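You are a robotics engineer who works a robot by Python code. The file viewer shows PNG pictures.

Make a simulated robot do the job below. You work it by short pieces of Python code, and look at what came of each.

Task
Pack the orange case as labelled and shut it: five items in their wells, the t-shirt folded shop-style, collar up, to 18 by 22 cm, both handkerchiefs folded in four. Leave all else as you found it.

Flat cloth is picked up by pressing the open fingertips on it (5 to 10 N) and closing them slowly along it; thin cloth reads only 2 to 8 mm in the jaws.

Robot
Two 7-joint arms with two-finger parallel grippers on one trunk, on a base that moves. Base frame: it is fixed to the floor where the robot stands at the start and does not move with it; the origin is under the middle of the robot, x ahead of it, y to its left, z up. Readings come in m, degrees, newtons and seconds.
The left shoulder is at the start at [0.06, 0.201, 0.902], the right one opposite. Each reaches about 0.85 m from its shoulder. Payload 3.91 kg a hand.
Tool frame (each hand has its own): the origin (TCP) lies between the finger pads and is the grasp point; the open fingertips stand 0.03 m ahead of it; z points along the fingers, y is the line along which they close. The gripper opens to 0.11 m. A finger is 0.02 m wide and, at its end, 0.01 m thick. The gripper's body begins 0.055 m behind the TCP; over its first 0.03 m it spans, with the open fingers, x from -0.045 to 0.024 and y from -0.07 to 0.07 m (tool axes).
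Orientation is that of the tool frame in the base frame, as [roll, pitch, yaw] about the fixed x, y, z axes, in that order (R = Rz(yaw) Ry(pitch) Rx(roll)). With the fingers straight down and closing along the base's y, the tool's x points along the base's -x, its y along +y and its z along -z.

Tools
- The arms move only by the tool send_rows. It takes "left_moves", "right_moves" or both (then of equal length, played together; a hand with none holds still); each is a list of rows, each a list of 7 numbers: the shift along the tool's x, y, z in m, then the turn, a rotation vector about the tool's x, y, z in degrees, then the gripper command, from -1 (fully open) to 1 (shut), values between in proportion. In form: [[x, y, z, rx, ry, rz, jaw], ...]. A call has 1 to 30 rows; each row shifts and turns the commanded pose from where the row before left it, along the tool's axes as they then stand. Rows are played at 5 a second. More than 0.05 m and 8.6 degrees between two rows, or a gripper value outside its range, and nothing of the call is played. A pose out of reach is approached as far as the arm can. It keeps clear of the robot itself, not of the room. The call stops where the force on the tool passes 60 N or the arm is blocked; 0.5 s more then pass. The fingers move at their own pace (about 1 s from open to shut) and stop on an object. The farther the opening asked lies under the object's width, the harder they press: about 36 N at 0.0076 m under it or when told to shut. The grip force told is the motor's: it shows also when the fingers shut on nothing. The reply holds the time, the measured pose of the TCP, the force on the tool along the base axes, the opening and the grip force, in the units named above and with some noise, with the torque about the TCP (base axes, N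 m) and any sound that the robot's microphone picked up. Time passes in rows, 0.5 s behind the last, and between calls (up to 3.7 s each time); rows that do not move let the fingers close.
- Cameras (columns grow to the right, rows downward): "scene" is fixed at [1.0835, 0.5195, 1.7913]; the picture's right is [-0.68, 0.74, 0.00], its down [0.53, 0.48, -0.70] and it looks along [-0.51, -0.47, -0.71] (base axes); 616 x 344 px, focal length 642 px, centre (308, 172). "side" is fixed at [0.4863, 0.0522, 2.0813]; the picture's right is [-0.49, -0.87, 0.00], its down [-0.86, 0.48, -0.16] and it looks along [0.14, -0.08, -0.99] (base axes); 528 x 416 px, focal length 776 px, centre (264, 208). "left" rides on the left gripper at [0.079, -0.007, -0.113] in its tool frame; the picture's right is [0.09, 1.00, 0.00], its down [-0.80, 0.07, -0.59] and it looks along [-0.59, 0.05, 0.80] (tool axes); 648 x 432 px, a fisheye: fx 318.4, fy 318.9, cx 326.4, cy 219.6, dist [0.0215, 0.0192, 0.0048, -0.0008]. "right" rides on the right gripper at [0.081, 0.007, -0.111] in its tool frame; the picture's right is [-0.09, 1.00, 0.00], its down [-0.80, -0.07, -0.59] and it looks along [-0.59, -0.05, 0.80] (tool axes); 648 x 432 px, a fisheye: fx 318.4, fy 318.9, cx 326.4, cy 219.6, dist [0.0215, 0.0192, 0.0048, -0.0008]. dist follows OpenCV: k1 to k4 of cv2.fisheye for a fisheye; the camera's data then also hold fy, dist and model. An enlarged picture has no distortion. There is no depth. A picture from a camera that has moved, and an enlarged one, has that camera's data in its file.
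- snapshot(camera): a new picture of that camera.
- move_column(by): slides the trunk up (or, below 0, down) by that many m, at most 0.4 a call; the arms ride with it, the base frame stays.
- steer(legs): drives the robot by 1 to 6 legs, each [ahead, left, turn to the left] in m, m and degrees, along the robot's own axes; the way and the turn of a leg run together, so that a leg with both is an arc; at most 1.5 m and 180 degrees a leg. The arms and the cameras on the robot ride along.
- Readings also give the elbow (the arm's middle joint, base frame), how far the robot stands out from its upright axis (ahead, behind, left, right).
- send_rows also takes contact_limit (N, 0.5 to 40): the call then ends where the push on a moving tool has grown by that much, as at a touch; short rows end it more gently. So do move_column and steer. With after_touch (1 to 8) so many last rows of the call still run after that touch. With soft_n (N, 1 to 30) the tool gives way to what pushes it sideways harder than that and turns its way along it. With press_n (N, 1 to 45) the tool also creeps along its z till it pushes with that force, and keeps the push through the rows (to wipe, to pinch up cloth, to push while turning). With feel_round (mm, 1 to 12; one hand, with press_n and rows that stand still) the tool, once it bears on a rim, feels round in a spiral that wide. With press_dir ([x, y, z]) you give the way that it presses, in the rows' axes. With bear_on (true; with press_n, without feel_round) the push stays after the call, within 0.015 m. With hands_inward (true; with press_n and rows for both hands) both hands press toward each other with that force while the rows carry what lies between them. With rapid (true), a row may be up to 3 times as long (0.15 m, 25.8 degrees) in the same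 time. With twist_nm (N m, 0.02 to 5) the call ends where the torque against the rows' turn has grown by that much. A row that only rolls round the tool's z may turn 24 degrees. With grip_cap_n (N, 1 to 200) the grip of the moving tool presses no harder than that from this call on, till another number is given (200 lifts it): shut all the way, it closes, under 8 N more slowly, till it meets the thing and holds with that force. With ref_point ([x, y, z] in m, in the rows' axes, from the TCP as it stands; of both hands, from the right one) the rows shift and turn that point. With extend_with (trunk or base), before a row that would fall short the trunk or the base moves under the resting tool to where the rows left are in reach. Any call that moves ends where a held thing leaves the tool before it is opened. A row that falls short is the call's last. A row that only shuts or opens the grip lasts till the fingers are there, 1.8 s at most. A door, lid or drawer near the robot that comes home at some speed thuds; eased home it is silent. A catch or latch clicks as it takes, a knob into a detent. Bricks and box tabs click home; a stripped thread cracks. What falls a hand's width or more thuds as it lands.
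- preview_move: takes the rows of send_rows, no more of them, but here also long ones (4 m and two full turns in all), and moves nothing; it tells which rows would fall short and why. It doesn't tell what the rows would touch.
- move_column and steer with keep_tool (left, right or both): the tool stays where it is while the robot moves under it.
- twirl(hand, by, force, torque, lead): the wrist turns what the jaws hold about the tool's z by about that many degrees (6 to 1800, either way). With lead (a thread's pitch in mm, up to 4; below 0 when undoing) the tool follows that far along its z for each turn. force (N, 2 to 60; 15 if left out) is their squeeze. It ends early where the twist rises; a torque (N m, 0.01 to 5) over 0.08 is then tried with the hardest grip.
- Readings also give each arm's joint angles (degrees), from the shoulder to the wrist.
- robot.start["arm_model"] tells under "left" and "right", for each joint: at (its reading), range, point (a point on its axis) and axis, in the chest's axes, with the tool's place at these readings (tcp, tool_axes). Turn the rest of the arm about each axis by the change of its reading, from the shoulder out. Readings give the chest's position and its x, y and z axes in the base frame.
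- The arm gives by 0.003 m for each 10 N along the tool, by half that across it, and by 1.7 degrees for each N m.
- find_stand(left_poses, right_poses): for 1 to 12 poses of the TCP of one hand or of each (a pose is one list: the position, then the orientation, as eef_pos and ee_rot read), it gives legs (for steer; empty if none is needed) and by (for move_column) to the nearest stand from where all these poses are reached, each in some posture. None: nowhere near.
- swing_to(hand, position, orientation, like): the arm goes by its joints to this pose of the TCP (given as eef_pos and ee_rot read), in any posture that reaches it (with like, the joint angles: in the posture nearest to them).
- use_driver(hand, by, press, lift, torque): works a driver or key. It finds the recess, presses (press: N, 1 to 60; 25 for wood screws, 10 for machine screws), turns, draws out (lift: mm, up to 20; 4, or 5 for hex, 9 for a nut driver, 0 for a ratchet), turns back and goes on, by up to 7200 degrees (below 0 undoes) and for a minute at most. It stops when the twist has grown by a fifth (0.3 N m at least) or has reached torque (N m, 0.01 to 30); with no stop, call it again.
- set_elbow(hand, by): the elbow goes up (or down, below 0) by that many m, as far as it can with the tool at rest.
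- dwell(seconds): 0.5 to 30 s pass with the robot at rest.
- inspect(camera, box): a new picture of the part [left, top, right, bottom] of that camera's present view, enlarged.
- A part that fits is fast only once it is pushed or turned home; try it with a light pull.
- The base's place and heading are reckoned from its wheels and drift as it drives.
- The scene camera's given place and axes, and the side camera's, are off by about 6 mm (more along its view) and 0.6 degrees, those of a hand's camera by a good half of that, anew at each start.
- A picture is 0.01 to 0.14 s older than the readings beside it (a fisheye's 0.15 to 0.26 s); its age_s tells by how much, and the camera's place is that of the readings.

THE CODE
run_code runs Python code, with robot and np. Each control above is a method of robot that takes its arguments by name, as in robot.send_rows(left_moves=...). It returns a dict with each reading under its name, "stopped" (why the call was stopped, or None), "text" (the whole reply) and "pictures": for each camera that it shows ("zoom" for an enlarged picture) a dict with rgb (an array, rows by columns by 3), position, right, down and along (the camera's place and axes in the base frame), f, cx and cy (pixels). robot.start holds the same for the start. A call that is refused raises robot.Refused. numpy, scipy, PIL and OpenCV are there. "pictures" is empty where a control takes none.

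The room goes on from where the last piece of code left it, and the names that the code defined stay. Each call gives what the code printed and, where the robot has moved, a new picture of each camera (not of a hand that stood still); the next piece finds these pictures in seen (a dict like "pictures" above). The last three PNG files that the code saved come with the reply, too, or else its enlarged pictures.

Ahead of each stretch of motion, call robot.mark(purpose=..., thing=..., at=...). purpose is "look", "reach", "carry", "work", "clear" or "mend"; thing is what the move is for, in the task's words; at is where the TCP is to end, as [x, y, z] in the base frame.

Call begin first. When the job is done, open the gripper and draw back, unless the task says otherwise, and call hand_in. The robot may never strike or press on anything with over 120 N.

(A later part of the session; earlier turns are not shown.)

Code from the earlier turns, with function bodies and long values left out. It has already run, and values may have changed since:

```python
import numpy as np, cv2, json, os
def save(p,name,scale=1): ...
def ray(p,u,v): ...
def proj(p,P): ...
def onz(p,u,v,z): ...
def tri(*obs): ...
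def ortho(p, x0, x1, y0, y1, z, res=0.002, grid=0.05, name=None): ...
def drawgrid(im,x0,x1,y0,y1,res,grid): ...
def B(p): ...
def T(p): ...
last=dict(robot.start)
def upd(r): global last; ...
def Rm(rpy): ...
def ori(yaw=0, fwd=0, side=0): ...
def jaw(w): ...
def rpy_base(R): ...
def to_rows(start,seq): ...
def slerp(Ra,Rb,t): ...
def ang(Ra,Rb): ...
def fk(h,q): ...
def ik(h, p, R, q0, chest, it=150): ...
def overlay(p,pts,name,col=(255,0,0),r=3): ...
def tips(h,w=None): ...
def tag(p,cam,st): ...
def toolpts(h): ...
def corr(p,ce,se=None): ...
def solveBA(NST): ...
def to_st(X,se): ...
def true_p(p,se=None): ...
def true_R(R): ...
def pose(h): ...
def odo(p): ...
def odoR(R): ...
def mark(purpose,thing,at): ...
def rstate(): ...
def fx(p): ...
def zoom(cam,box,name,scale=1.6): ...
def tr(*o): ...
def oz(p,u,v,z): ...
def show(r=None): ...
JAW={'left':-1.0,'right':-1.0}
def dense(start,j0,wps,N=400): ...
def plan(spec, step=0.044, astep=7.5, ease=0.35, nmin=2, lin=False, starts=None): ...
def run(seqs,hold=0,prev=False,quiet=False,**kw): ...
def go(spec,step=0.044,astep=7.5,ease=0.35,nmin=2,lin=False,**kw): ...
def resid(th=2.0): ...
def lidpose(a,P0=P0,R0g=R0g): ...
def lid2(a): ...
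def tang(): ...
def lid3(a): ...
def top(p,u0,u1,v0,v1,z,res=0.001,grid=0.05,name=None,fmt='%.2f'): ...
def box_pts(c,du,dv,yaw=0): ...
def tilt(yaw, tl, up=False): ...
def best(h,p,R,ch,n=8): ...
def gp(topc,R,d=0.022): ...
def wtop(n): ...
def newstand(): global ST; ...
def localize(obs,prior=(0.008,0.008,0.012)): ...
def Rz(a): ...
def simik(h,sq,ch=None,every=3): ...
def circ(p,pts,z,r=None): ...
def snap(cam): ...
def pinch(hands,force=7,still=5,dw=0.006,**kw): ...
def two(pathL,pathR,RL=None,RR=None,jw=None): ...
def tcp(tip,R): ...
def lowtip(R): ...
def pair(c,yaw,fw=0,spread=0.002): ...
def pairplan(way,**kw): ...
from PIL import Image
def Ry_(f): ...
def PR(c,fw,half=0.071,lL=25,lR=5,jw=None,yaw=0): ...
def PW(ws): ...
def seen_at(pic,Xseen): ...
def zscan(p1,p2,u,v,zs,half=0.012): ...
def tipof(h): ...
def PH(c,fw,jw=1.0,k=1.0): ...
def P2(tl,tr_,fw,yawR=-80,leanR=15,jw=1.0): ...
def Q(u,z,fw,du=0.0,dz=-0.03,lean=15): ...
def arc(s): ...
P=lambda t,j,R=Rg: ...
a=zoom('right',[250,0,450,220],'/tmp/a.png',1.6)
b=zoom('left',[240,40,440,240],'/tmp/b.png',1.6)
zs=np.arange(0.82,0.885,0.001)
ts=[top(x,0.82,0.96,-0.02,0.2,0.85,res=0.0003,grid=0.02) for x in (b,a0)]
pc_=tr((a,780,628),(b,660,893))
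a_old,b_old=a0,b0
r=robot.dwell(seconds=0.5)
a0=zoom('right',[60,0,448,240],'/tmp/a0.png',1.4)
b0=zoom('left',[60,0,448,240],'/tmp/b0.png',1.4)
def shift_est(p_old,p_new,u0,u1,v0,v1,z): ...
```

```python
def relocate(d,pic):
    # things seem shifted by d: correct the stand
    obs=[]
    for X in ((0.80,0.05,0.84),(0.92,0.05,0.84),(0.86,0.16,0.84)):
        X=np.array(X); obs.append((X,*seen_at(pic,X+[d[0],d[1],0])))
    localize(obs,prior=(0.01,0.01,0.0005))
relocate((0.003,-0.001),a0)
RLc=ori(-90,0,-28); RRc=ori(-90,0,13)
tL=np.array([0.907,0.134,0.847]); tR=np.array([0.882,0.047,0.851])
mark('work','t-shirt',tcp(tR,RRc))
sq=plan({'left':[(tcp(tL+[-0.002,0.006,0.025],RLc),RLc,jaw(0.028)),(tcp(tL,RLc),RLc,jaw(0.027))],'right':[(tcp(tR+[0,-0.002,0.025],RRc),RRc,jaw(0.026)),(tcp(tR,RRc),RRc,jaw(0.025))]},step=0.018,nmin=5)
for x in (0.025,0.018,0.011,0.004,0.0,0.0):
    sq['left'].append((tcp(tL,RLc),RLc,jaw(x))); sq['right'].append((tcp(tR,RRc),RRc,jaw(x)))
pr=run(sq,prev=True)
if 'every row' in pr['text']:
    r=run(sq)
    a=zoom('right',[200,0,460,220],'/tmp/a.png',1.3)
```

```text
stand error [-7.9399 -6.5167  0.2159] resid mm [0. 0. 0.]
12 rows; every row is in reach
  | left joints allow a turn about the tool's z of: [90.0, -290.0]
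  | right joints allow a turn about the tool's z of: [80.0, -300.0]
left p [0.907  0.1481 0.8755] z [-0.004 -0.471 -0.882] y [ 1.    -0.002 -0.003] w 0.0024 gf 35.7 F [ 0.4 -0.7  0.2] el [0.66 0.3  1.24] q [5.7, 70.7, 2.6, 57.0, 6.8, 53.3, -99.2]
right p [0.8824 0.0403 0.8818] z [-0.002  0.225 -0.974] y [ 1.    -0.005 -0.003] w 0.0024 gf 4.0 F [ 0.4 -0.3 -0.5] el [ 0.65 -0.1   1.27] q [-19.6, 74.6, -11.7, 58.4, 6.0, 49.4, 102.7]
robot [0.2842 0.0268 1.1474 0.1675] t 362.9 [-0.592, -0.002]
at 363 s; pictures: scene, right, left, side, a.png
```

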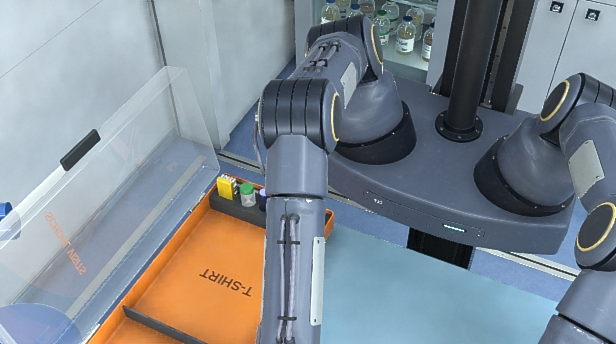

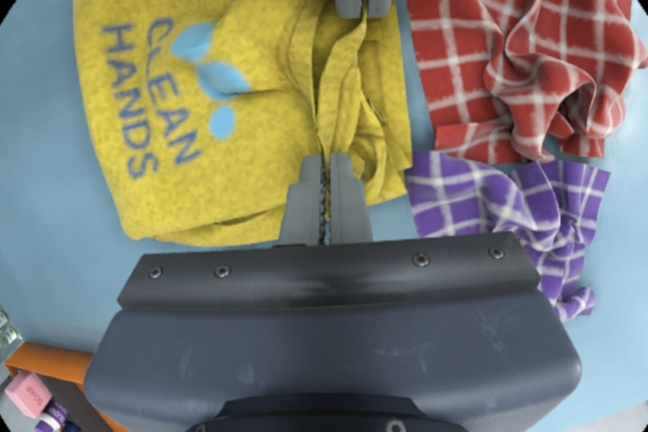

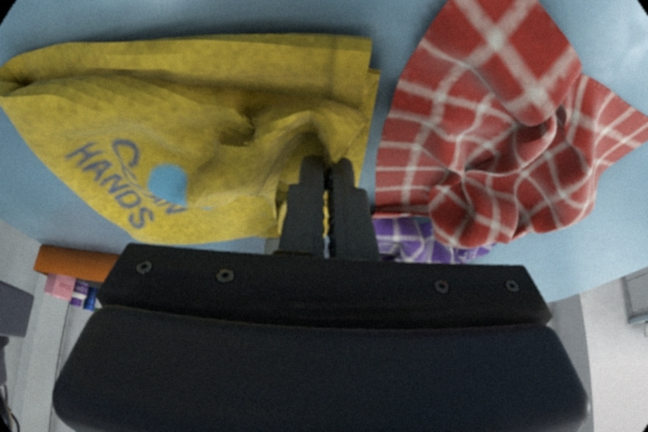

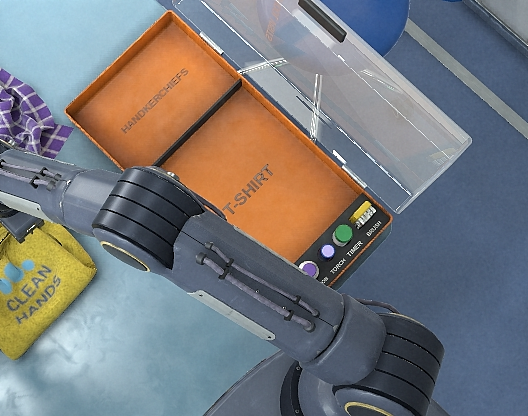

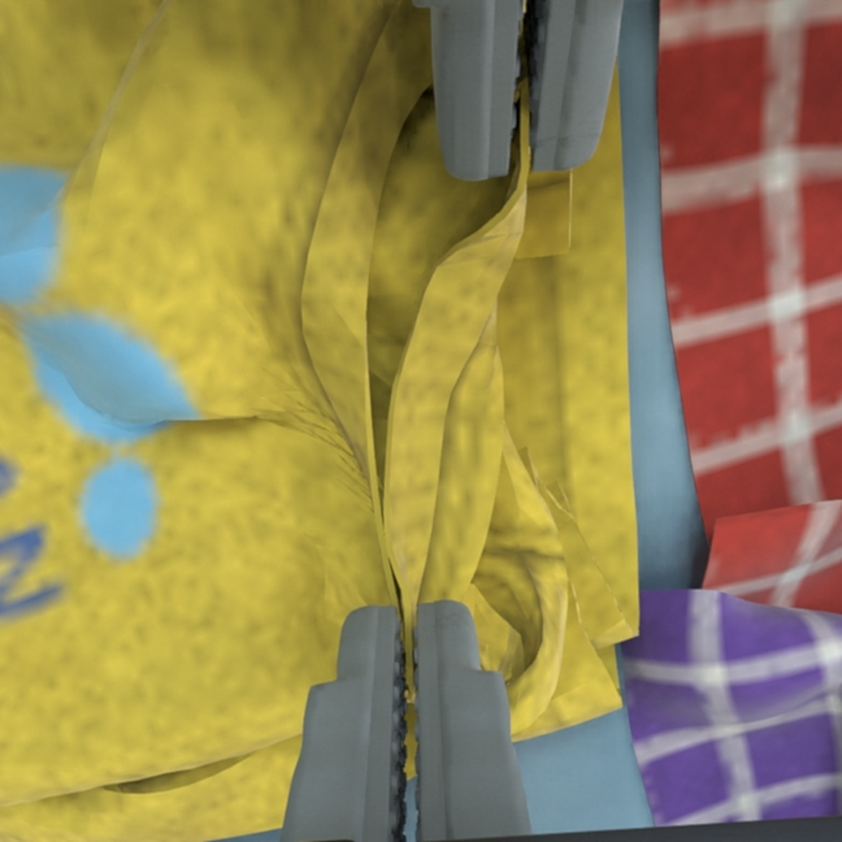

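```python
RLd=Ry_(6)@ori(-90,0,-26); RRd=Ry_(6)@ori(-90,0,11)
spec={'left':[(tcp((0.908,0.137,0.868),RLc),RLc,1.0),(tcp((0.921,0.143,0.872),RLd),RLd,1.0),(tcp((0.933,0.145,0.852),RLd),RLd,1.0)],
      'right':[(tcp((0.892,0.046,0.872),RRc),RRc,1.0),(tcp((0.917,0.044,0.874),RRd),RRd,1.0),(tcp((0.935,0.044,0.852),RRd),RRd,1.0)]}
r=go(spec,step=0.016,hold=1)
s1=zoom('side',[0,166,304,416],'/tmp/s.png',2)
a=zoom('right',[0,0,448,260],'/tmp/a.png',1.4)
b=zoom('left',[0,0,448,260],'/tmp/b.png',1.4)
ts=[top(x,0.68,0.98,-0.04,0.24,0.838,res=0.0006,grid=0.02) for x in (b,s1,a)]
Image.fromarray(np.hstack(ts)).save('/tmp/t.png')
```

```text
| left joints allow a turn about the tool's z of: [90.0, -300.0]
  | right joints allow a turn about the tool's z of: [80.0, -300.0]
left p [0.9303 0.1582 0.8786] z [ 0.1   -0.435 -0.895] y [0.994 0.002 0.11 ] w 0.0024 gf 35.5 F [ 0.1 -0.6  0.1] el [0.66 0.3  1.24] q [5.6, 70.3, 2.5, 56.5, 5.3, 48.1, -100.8]
right p [0.932  0.0389 0.882 ] z [ 0.108  0.191 -0.976] y [0.994 0.007 0.111] w 0.0028 gf 4.4 F [-0.1  0.2 -0.1] el [ 0.65 -0.09  1.24] q [-19.4, 79.3, -13.9, 47.7, 4.3, 49.8, 102.5]
robot [0.2843 0.027  1.1475 0.1675] t 364.7 [-0.592, -0.002]
at 365 s; pictures: scene, right, left, side, a.png, b.png, t.png
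```

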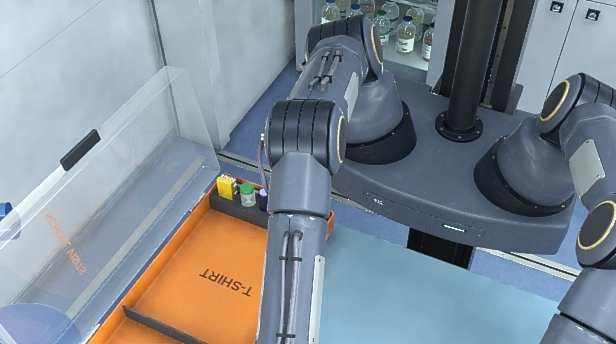

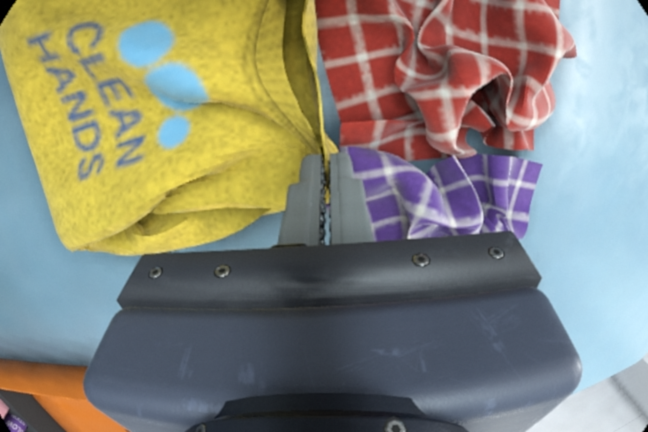

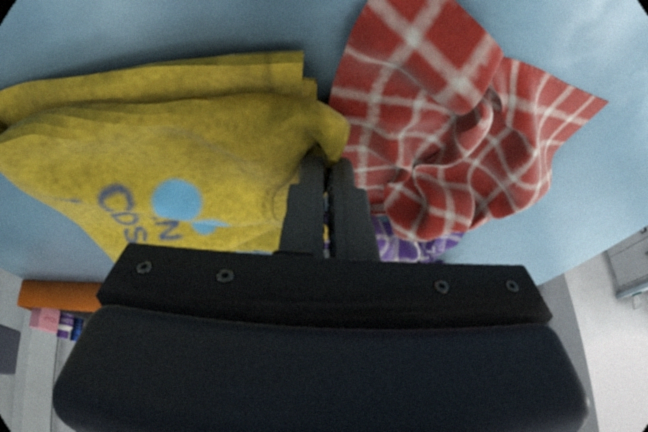

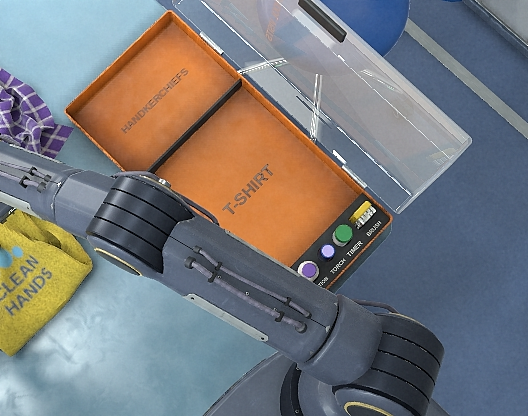

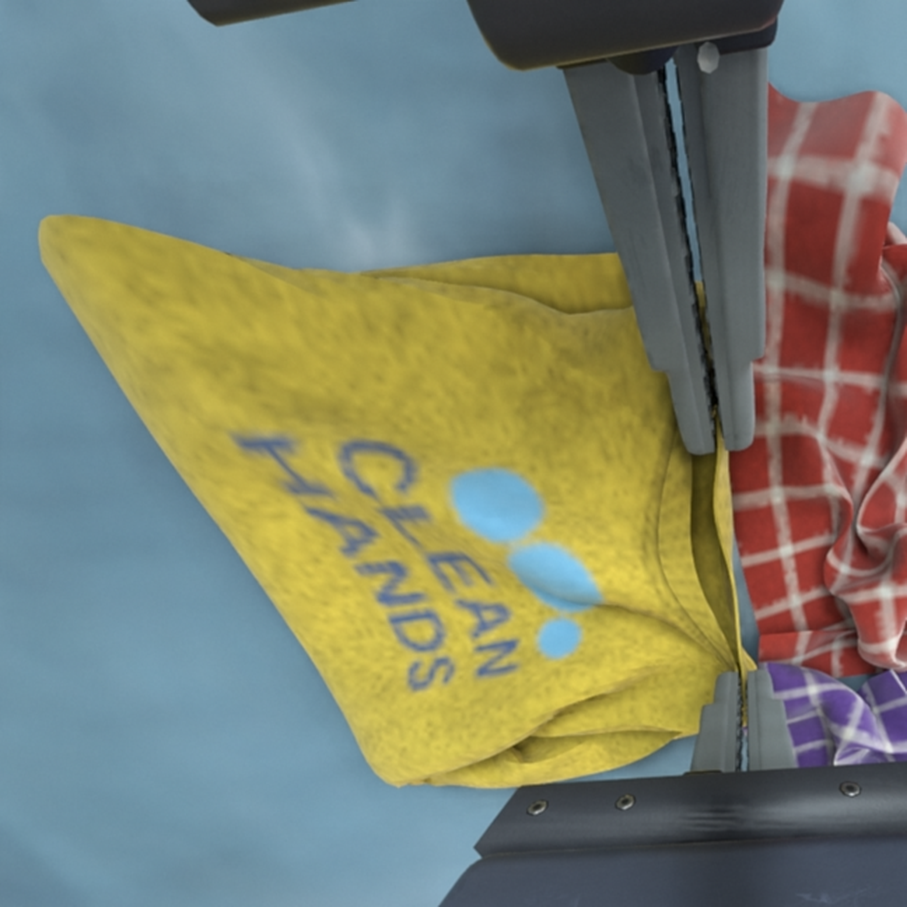

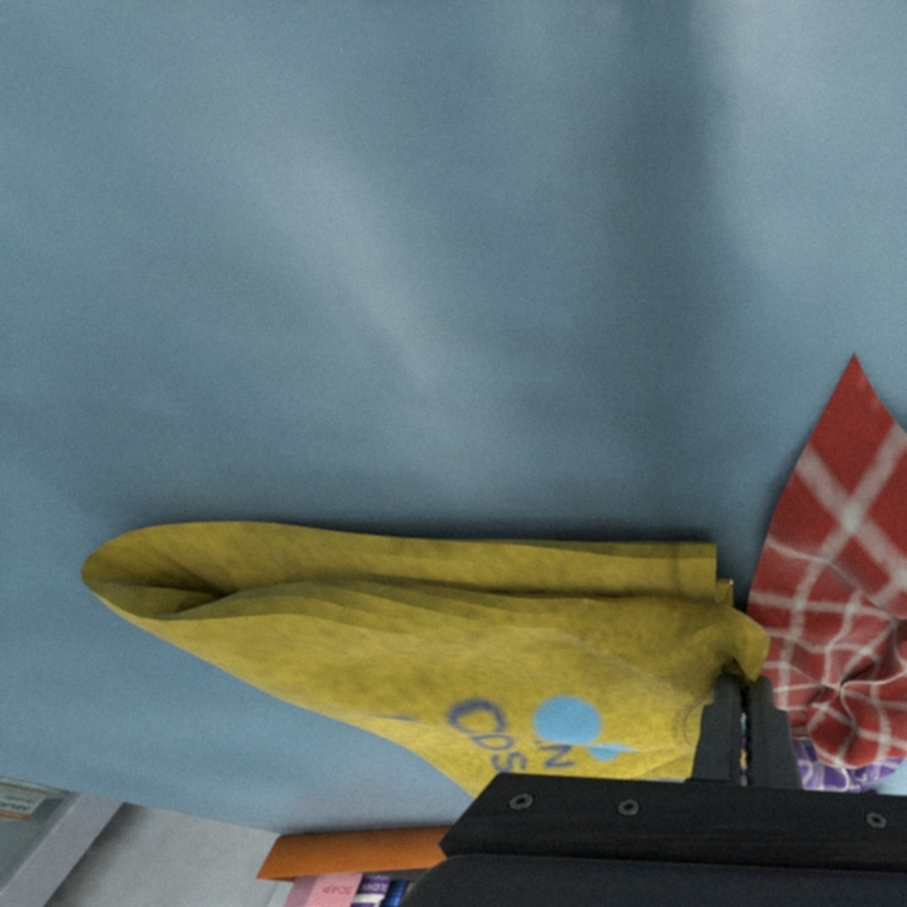

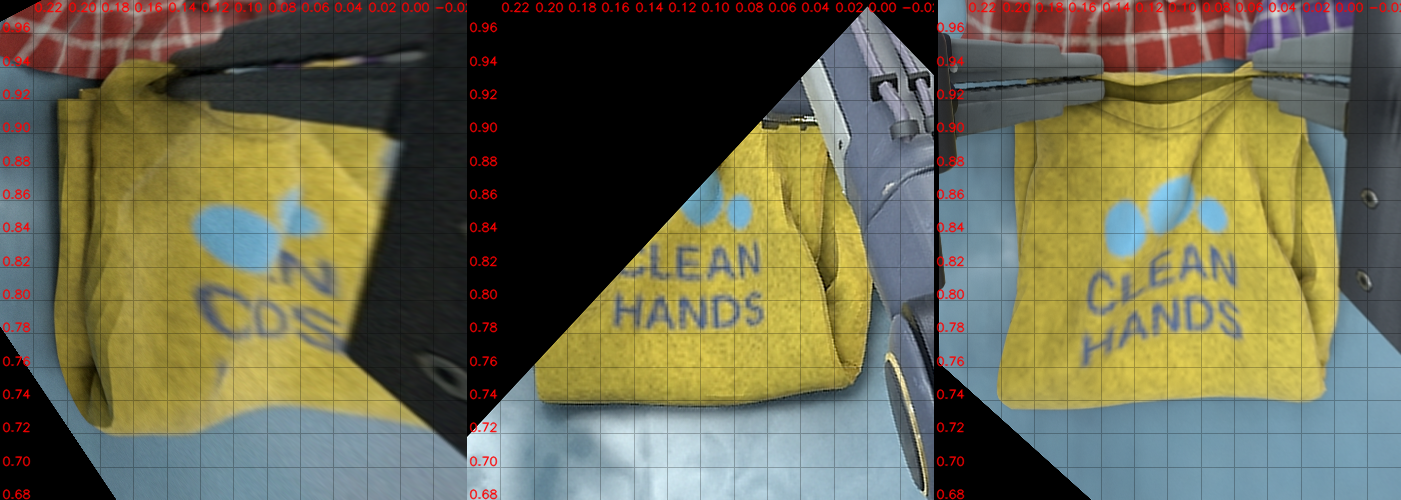

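```python
def PC(u,z,fw=0):
    RL=Ry_(fw)@ori(-90,0,-26); RR=Ry_(fw)@ori(-90,0,11)
    return {'left':(tcp((u,0.146,z),RL),RL,1.0),'right':(tcp((u,0.045,z),RR),RR,1.0)}
ws=[PC(0.915,0.89,6),PC(0.85,0.94,5),PC(0.76,0.955,3),PC(0.67,0.935,0),PC(0.60,0.885,0)]
mark('mend','t-shirt',PC(0.52,0.84)['left'][0])
pr=go(PW(ws),prev=True,step=0.048)
if 'every row' in pr['text']:
    r=go(PW(ws),step=0.048,quiet=True)
    r=robot.steer(legs=[[-0.075,0,0]]); upd(r); newstand()
    print(tipof('left'),tipof('right'))
    r=go(PW([PC(0.515,0.86),PC(0.505,0.839)]),step=0.02,hold=1)
    s1=zoom('side',[0,166,304,416],'/tmp/s.png',2)
    a=zoom('right',[200,0,648,280],'/tmp/a.png',1.6)
    ts=[top(x,0.44,0.96,-0.06,0.26,0.832,res=0.0006,grid=0.02) for x in (s1,a)]
    Image.fromarray(np.hstack(ts)).save('/tmp/t.png')
```

```text
10 rows; every row is in reach
[0.5267 0.1456 0.8839] [0.5266 0.0454 0.8838]
  | left joints allow a turn about the tool's z of: [230.0, -360.0]
  | right joints allow a turn about the tool's z of: [120.0, -360.0]
left p [0.5024 0.1591 0.8681] z [ 0.003 -0.434 -0.901] y [ 1.    -0.002  0.005] w 0.0024 gf 35.7 F [ 0.5 -0.8  0. ] el [0.5  0.38 1.34] q [18.9, 47.3, 7.5, 134.1, 4.8, 0.0, -109.0]
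right p [0.5026 0.0396 0.8704] z [-0.001  0.191 -0.982] y [ 1.    -0.005 -0.002] w 0.0028 gf 4.2 F [0.4 0.4 0. ] el [ 0.49 -0.07  1.38] q [-39.2, 58.1, -9.5, 124.6, 11.1, 2.7, 113.0]
robot [0.2066 0.027  1.147  0.1621] t 370.4 [-0.591, -0.001]
at 370 s; pictures: scene, right, left, side, s.png, a.png, t.png
```

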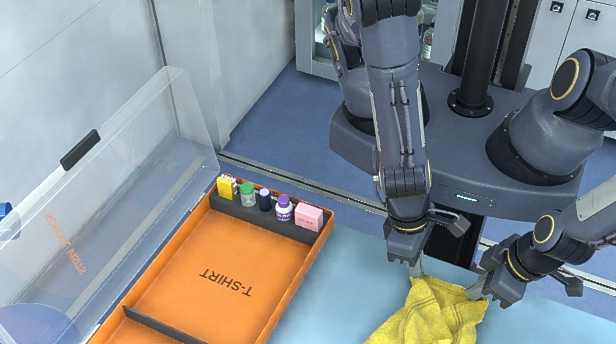

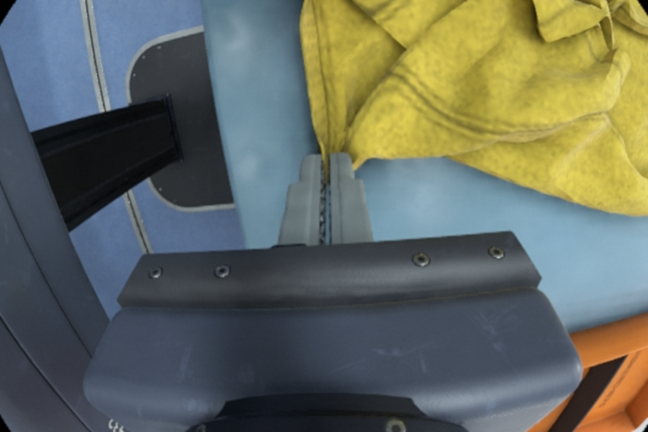

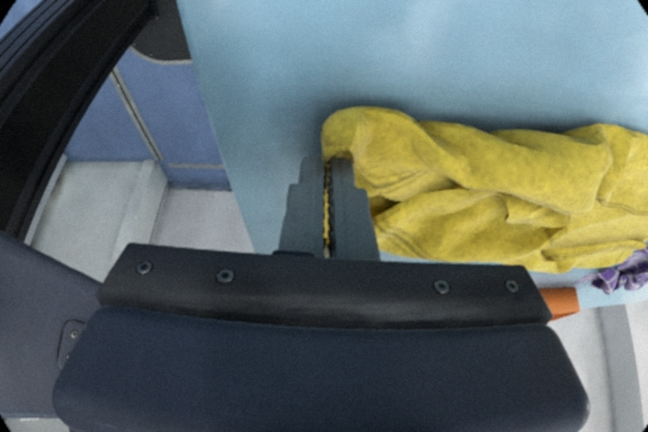

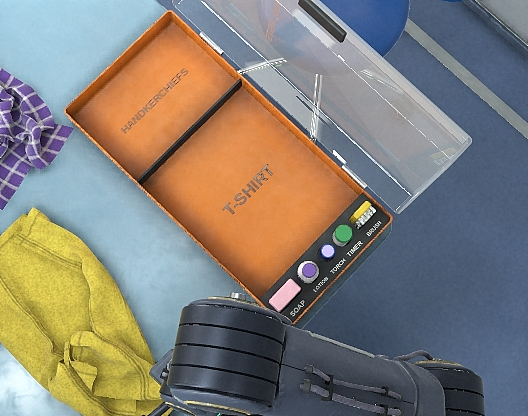

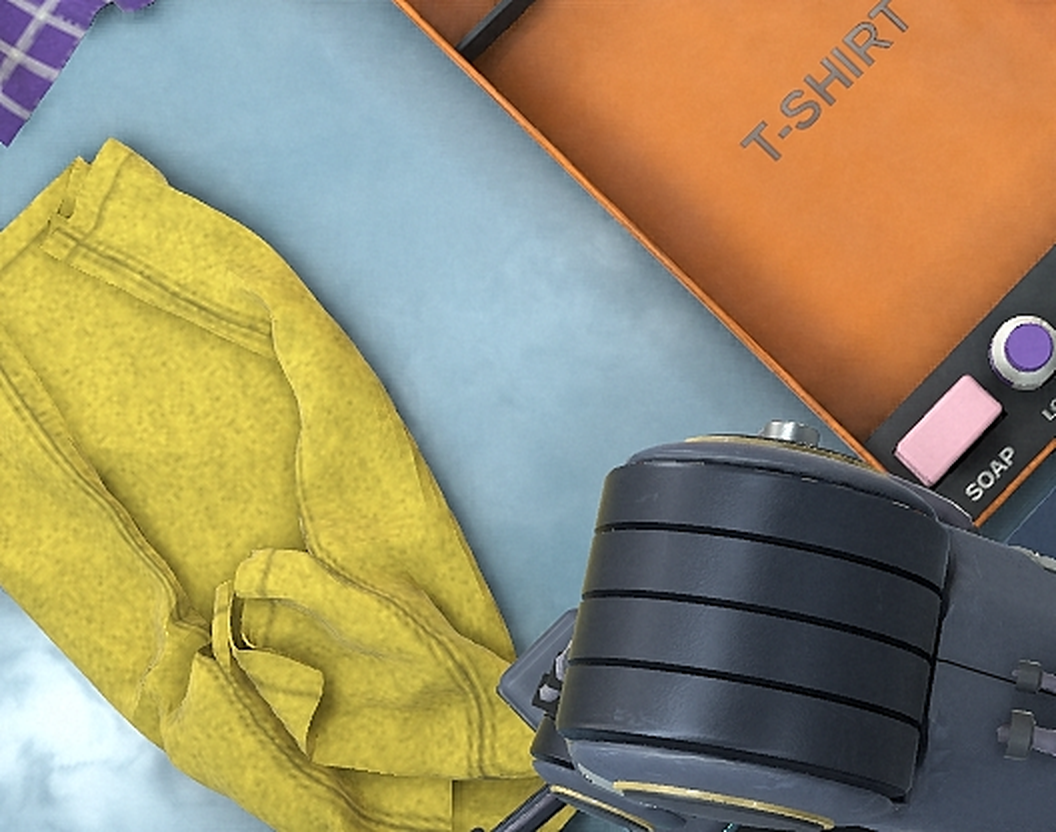

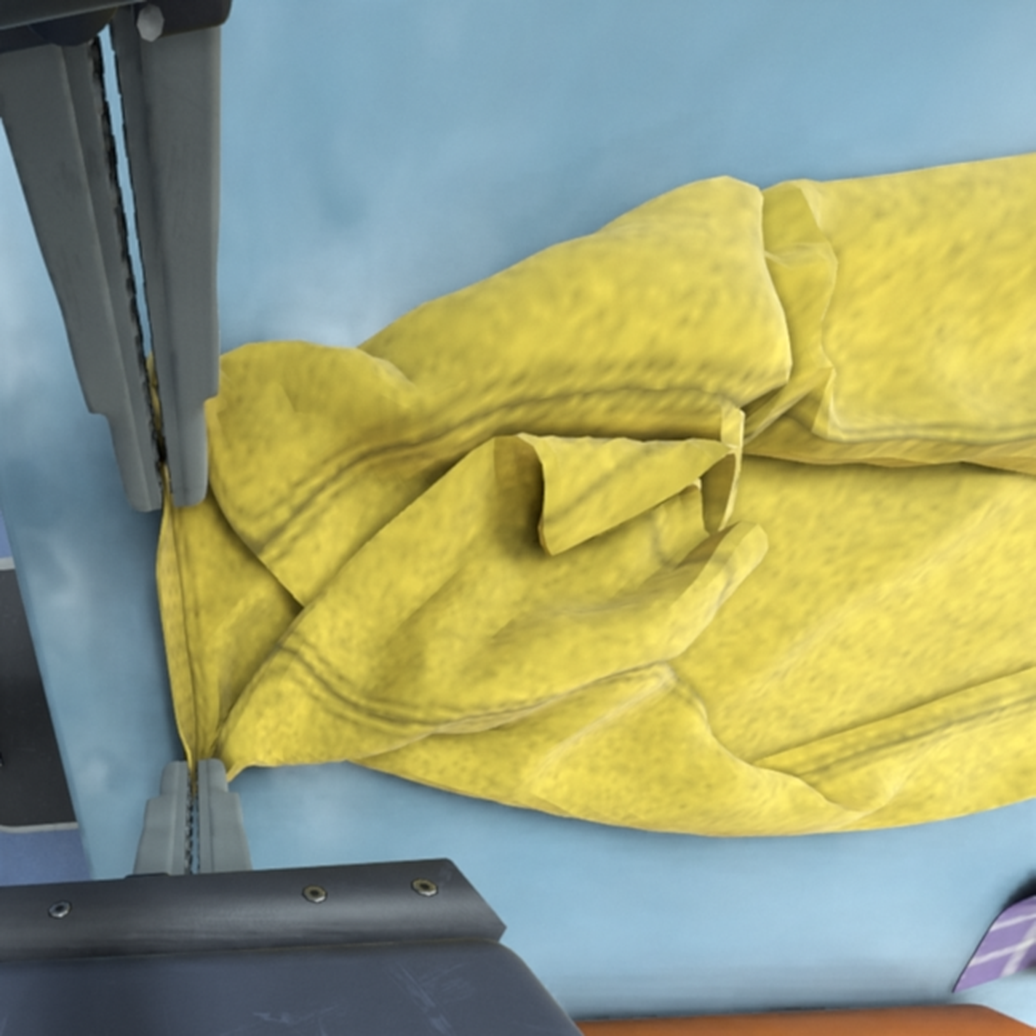

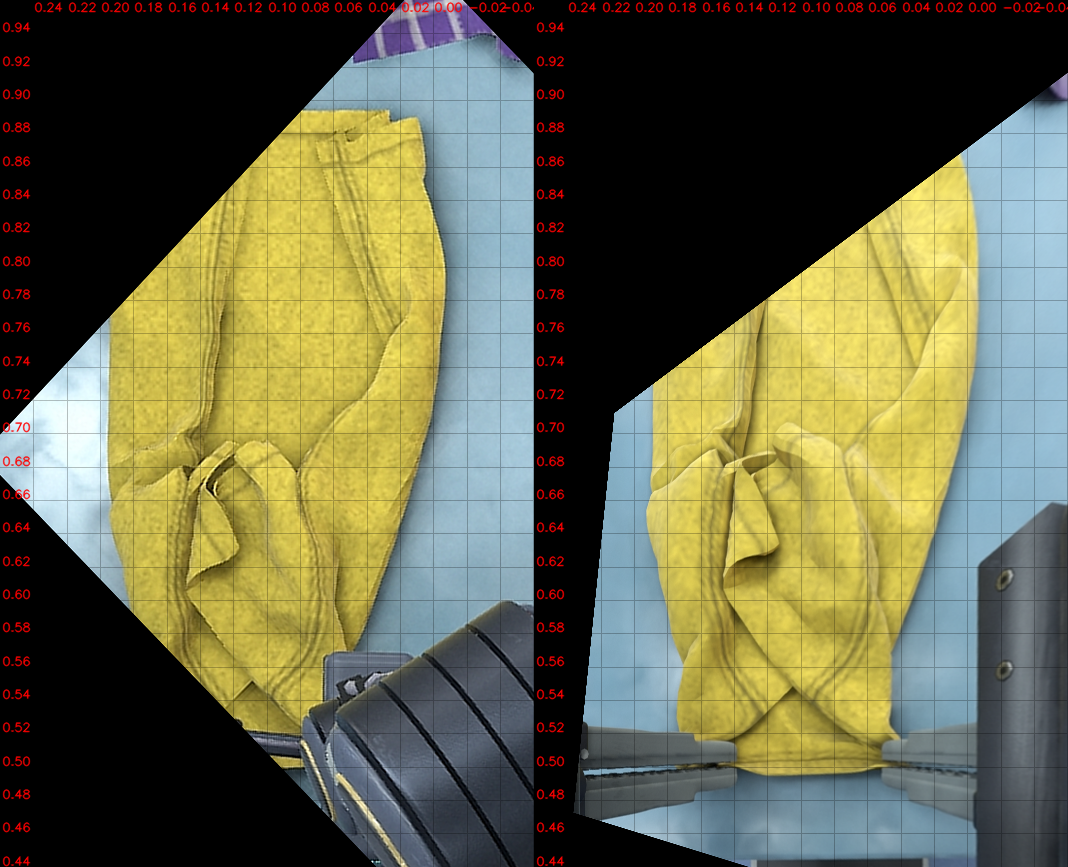

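```python
pl,Rl=pose('left'); pr_,Rr=pose('right')
pre={'left':[(pl,Rl,jaw(0.012)),(pl+[-0.003,0,0],Rl,jaw(0.022)),(pl+[-0.008,0.002,0.008],Rl,jaw(0.024))],'right':[(pr_,Rr,jaw(0.012)),(pr_+[-0.003,0,0],Rr,jaw(0.022)),(pr_+[-0.008,0,0.008],Rr,jaw(0.024))]}
J=dict(JAW); JAW['left']=JAW['right']=jaw(0.024)
RWl=ori(-50,0,-18); RWr=ori(0,0,0)
sq=plan({'left':[(pl+[-0.008,0.025,0.05],Rl,jaw(0.026)),((0.55,0.25,0.95),ori(-70,0,-22),jaw(0.028)),((0.60,0.29,0.955),RWl,jaw(0.028))],
         'right':[(pr_+[-0.008,-0.006,0.05],ori(-85,0,10),jaw(0.026)),((0.55,0.06,0.95),ori(-48,0,5),jaw(0.028)),((0.615,0.11,0.945),RWr,jaw(0.028))]},starts={h:pre[h][-1][:2] for h in pre},astep=8.2)
JAW.update(J)
sq={h:pre[h]+sq[h] for h in sq}
mark('mend','t-shirt',sq['right'][-1][0])
pr=run(sq,prev=True)
if 'every row' in pr['text']:
    r=run(sq,hold=1)
    s1=zoom('side',[0,166,304,416],'/tmp/s.png',2)
    a=zoom('right',[180,0,480,250],'/tmp/a.png',1.6)
    b=zoom('left',[100,40,420,280],'/tmp/b.png',1.6)
    c=zoom('scene',[340,250,510,344],'/tmp/c.png',2)
```

```text
16 rows; every row is in reach
  | left joints allow a turn about the tool's z of: [160.0, -290.0]
  | right joints allow a turn about the tool's z of: [170.0, -260.0]
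left p [0.6003 0.2907 0.9541] z [-0.001 -0.318 -0.948] y [ 0.767  0.609 -0.205] w 0.0273 gf 0.2 F [ 0.3 -0.5  0. ] el [0.43 0.36 1.41] q [10.1, 29.9, -11.5, 113.4, 7.1, 36.8, -75.9]
right p [0.6146 0.1103 0.9457] z [ 0.003  0.    -1.   ] y [-0.006  1.    -0.   ] w 0.0266 gf 0.0 F [-0.1  0.2 -0.3] el [ 0.49 -0.07  1.38] q [-38.1, 57.9, -0.6, 92.9, -22.6, 43.7, 55.9]
robot [0.2068 0.0274 1.1472 0.1621] t 379.5 [-0.591, -0.001]
at 380 s; pictures: scene, right, left, side, a.png, b.png, c.png
```

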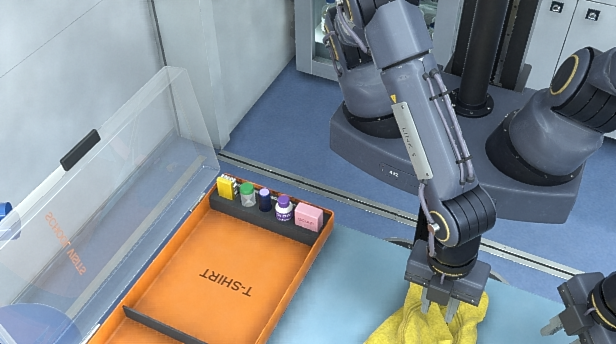

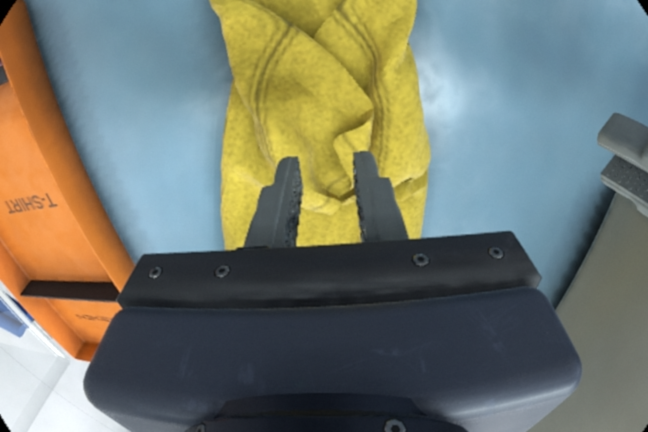

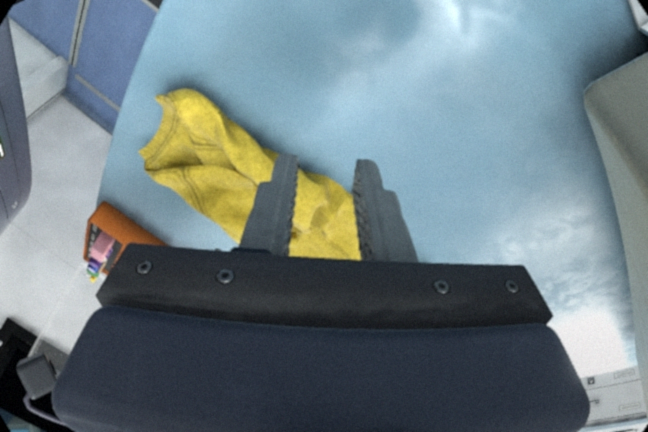

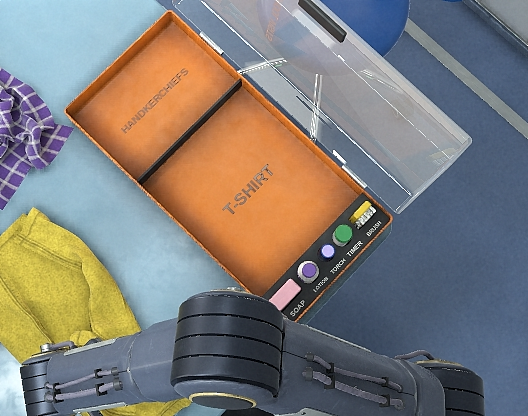

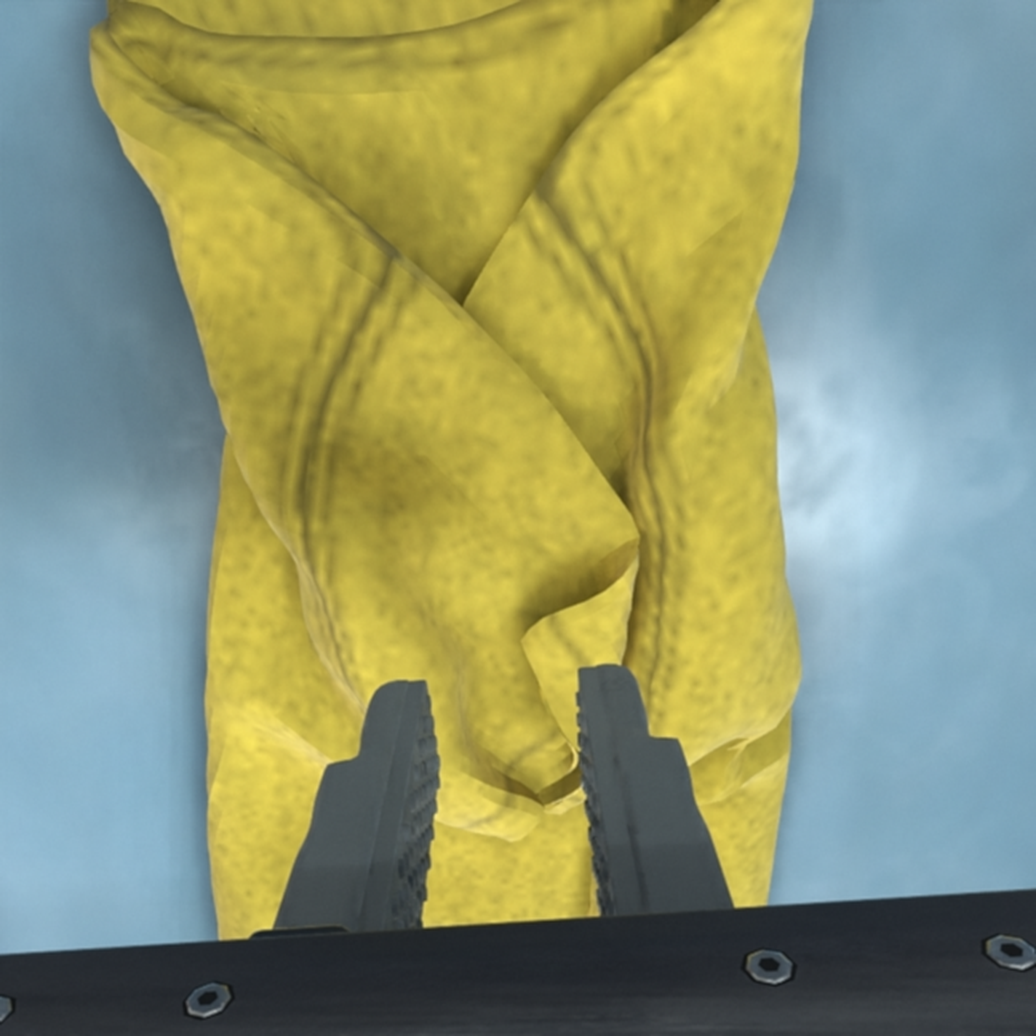

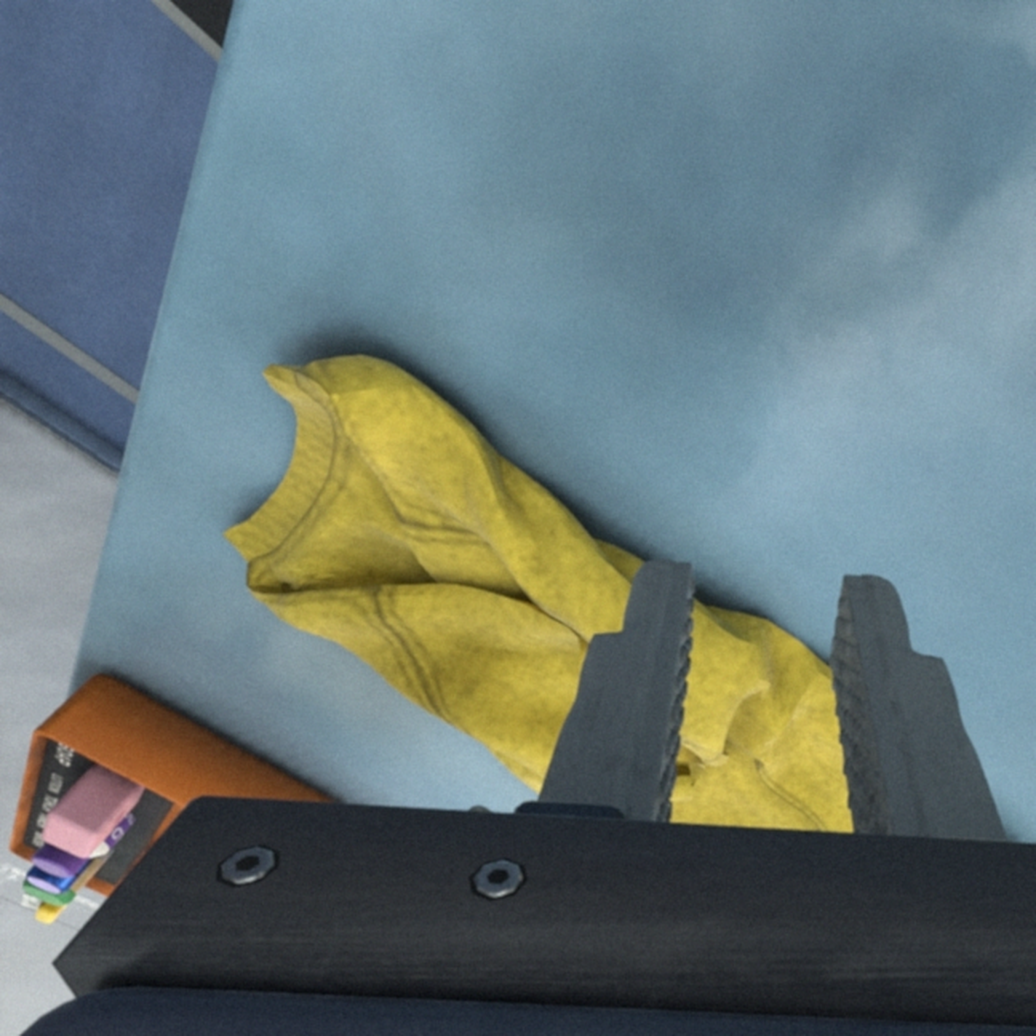

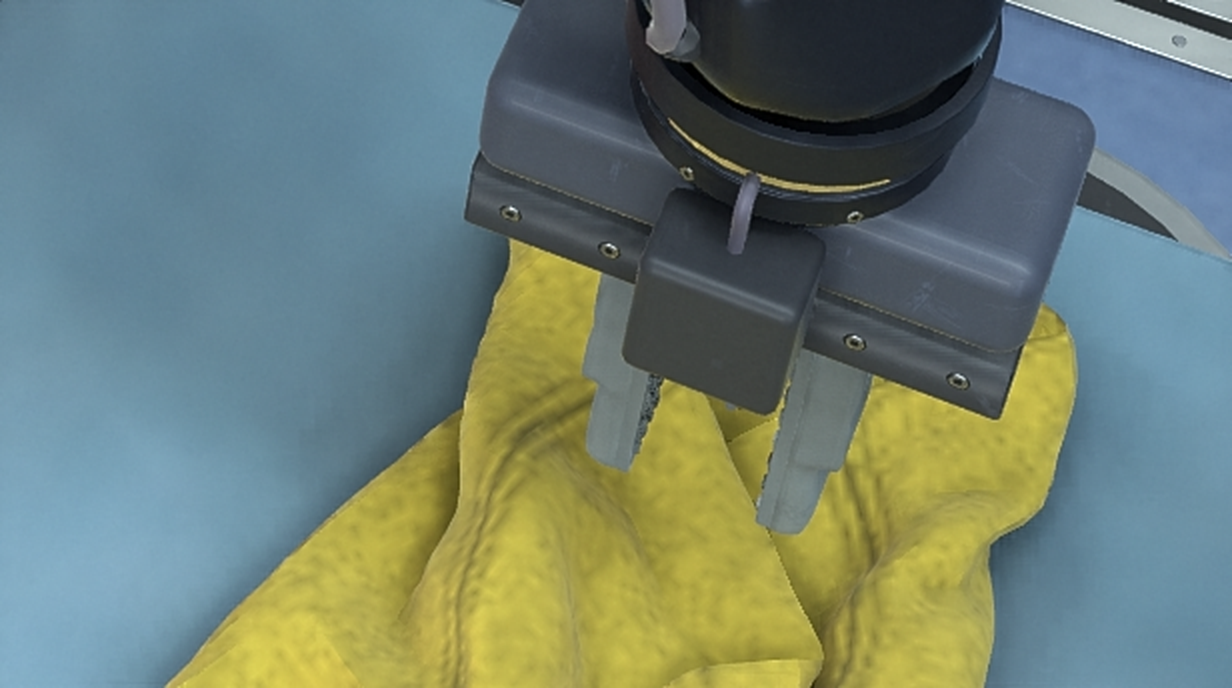

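```python
print(tr((a,638,545),(c,822,660)), tr((a,522,638),(c,670,672)), tr((a,463,303),(c,730,442)))
ts=[top(x,0.48,0.72,0.0,0.22,0.842,res=0.0004,grid=0.02) for x in (a,c)]
Image.fromarray(np.hstack(ts)).save('/tmp/t.png')
```

```text
(array([0.6069, 0.1459, 0.8437]), [1.5, 1.5]) (array([0.6271, 0.1156, 0.8488]), [2.0, 2.0]) (array([0.5531, 0.108 , 0.8326]), [2.6, 2.6])
at 380 s; pictures: t.png
```

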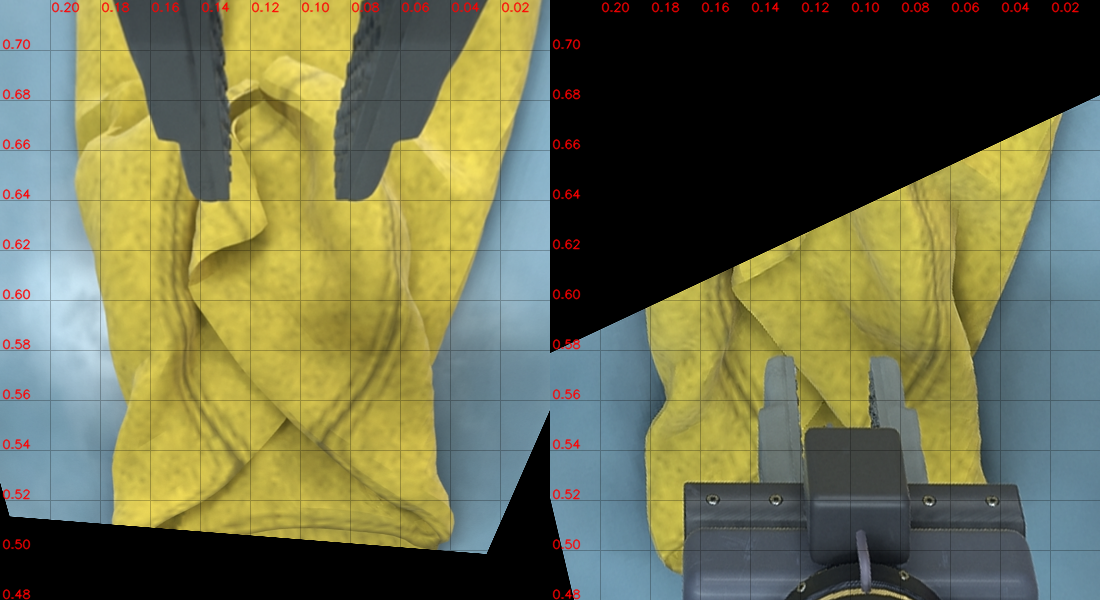

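```python
Rg=ori(0); tg=np.array([0.633,0.1225,0.8395])
P=lambda t,j,R=Rg:(tcp(np.array(t,float),R),R,j)
mark('mend','t-shirt',tcp(tg,Rg))
sq=plan({'right':[P(tg+[0,-0.001,0.03],jaw(0.028)),P(tg,jaw(0.028))]})['right']
sq+=[P(tg,jaw(x)) for x in (0.021,0.014,0.007,0.0)]+[P(tg,1.0)]*2
r=run({'right':sq})
if last['right_grip_width']>0.0012:
    spec={'right':[P((0.628,0.118,0.875),1.0),P((0.612,0.07,0.935),1.0),P((0.598,0.0,0.95),1.0),P((0.59,-0.06,0.925),1.0,ori(0,0,4)),P((0.588,-0.095,0.89),1.0,ori(0,0,6))]}
    r=go(spec,step=0.032,hold=1)
    b=zoom('left',[100,40,420,280],'/tmp/b.png',1.6)
    c=zoom('scene',[290,230,510,344],'/tmp/c.png',2)
    s1=zoom('side',[0,166,304,416],'/tmp/s.png',2)
```

```text
| right joints allow a turn about the tool's z of: [170.0, -250.0]
left p [0.6002 0.2905 0.955 ] z [-0.001 -0.318 -0.948] y [ 0.767  0.609 -0.205] w 0.0273 gf 0.1 F [ 0.3 -0.2 -0.1] el [0.43 0.36 1.41] q [9.9, 29.8, -11.6, 113.5, 7.0, 36.9, -75.8]
right p [0.633  0.1225 0.8689] z [-0.    -0.002 -1.   ] y [ 0.002  1.    -0.002] w 0.0018 gf 27.0 F [ 0.   0.1 -0.3] el [ 0.52 -0.04  1.32] q [-36.3, 70.1, -2.4, 85.8, -23.3, 38.2, 55.6]
robot [0.2069 0.0274 1.1472 0.1621] t 382.7 [-0.591, -0.001]
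  | right joints allow a turn about the tool's z of: [220.0, -240.0]
left p [0.6001 0.29   0.9552] z [-0.    -0.316 -0.949] y [ 0.766  0.609 -0.203] w 0.0273 gf 0.0 F [ 0.2 -0.3 -0.2] el [0.43 0.36 1.41] q [9.9, 29.7, -11.6, 113.4, 7.0, 37.0, -75.8]
right p [ 0.5882 -0.0988  0.92  ] z [-0.     0.103 -0.995] y [-0.005  0.995  0.103] w 0.0018 gf 27.3 F [-0.3  0.5 -0.5] el [ 0.48 -0.22  1.4 ] q [-11.3, 41.0, -4.5, 119.9, -28.5, 23.7, 34.4]
robot [0.2067 0.0267 1.1466 0.1621] t 385.7 [-0.591, -0.001]
at 386 s; pictures: scene, right, side, b.png, c.png, s.png
```

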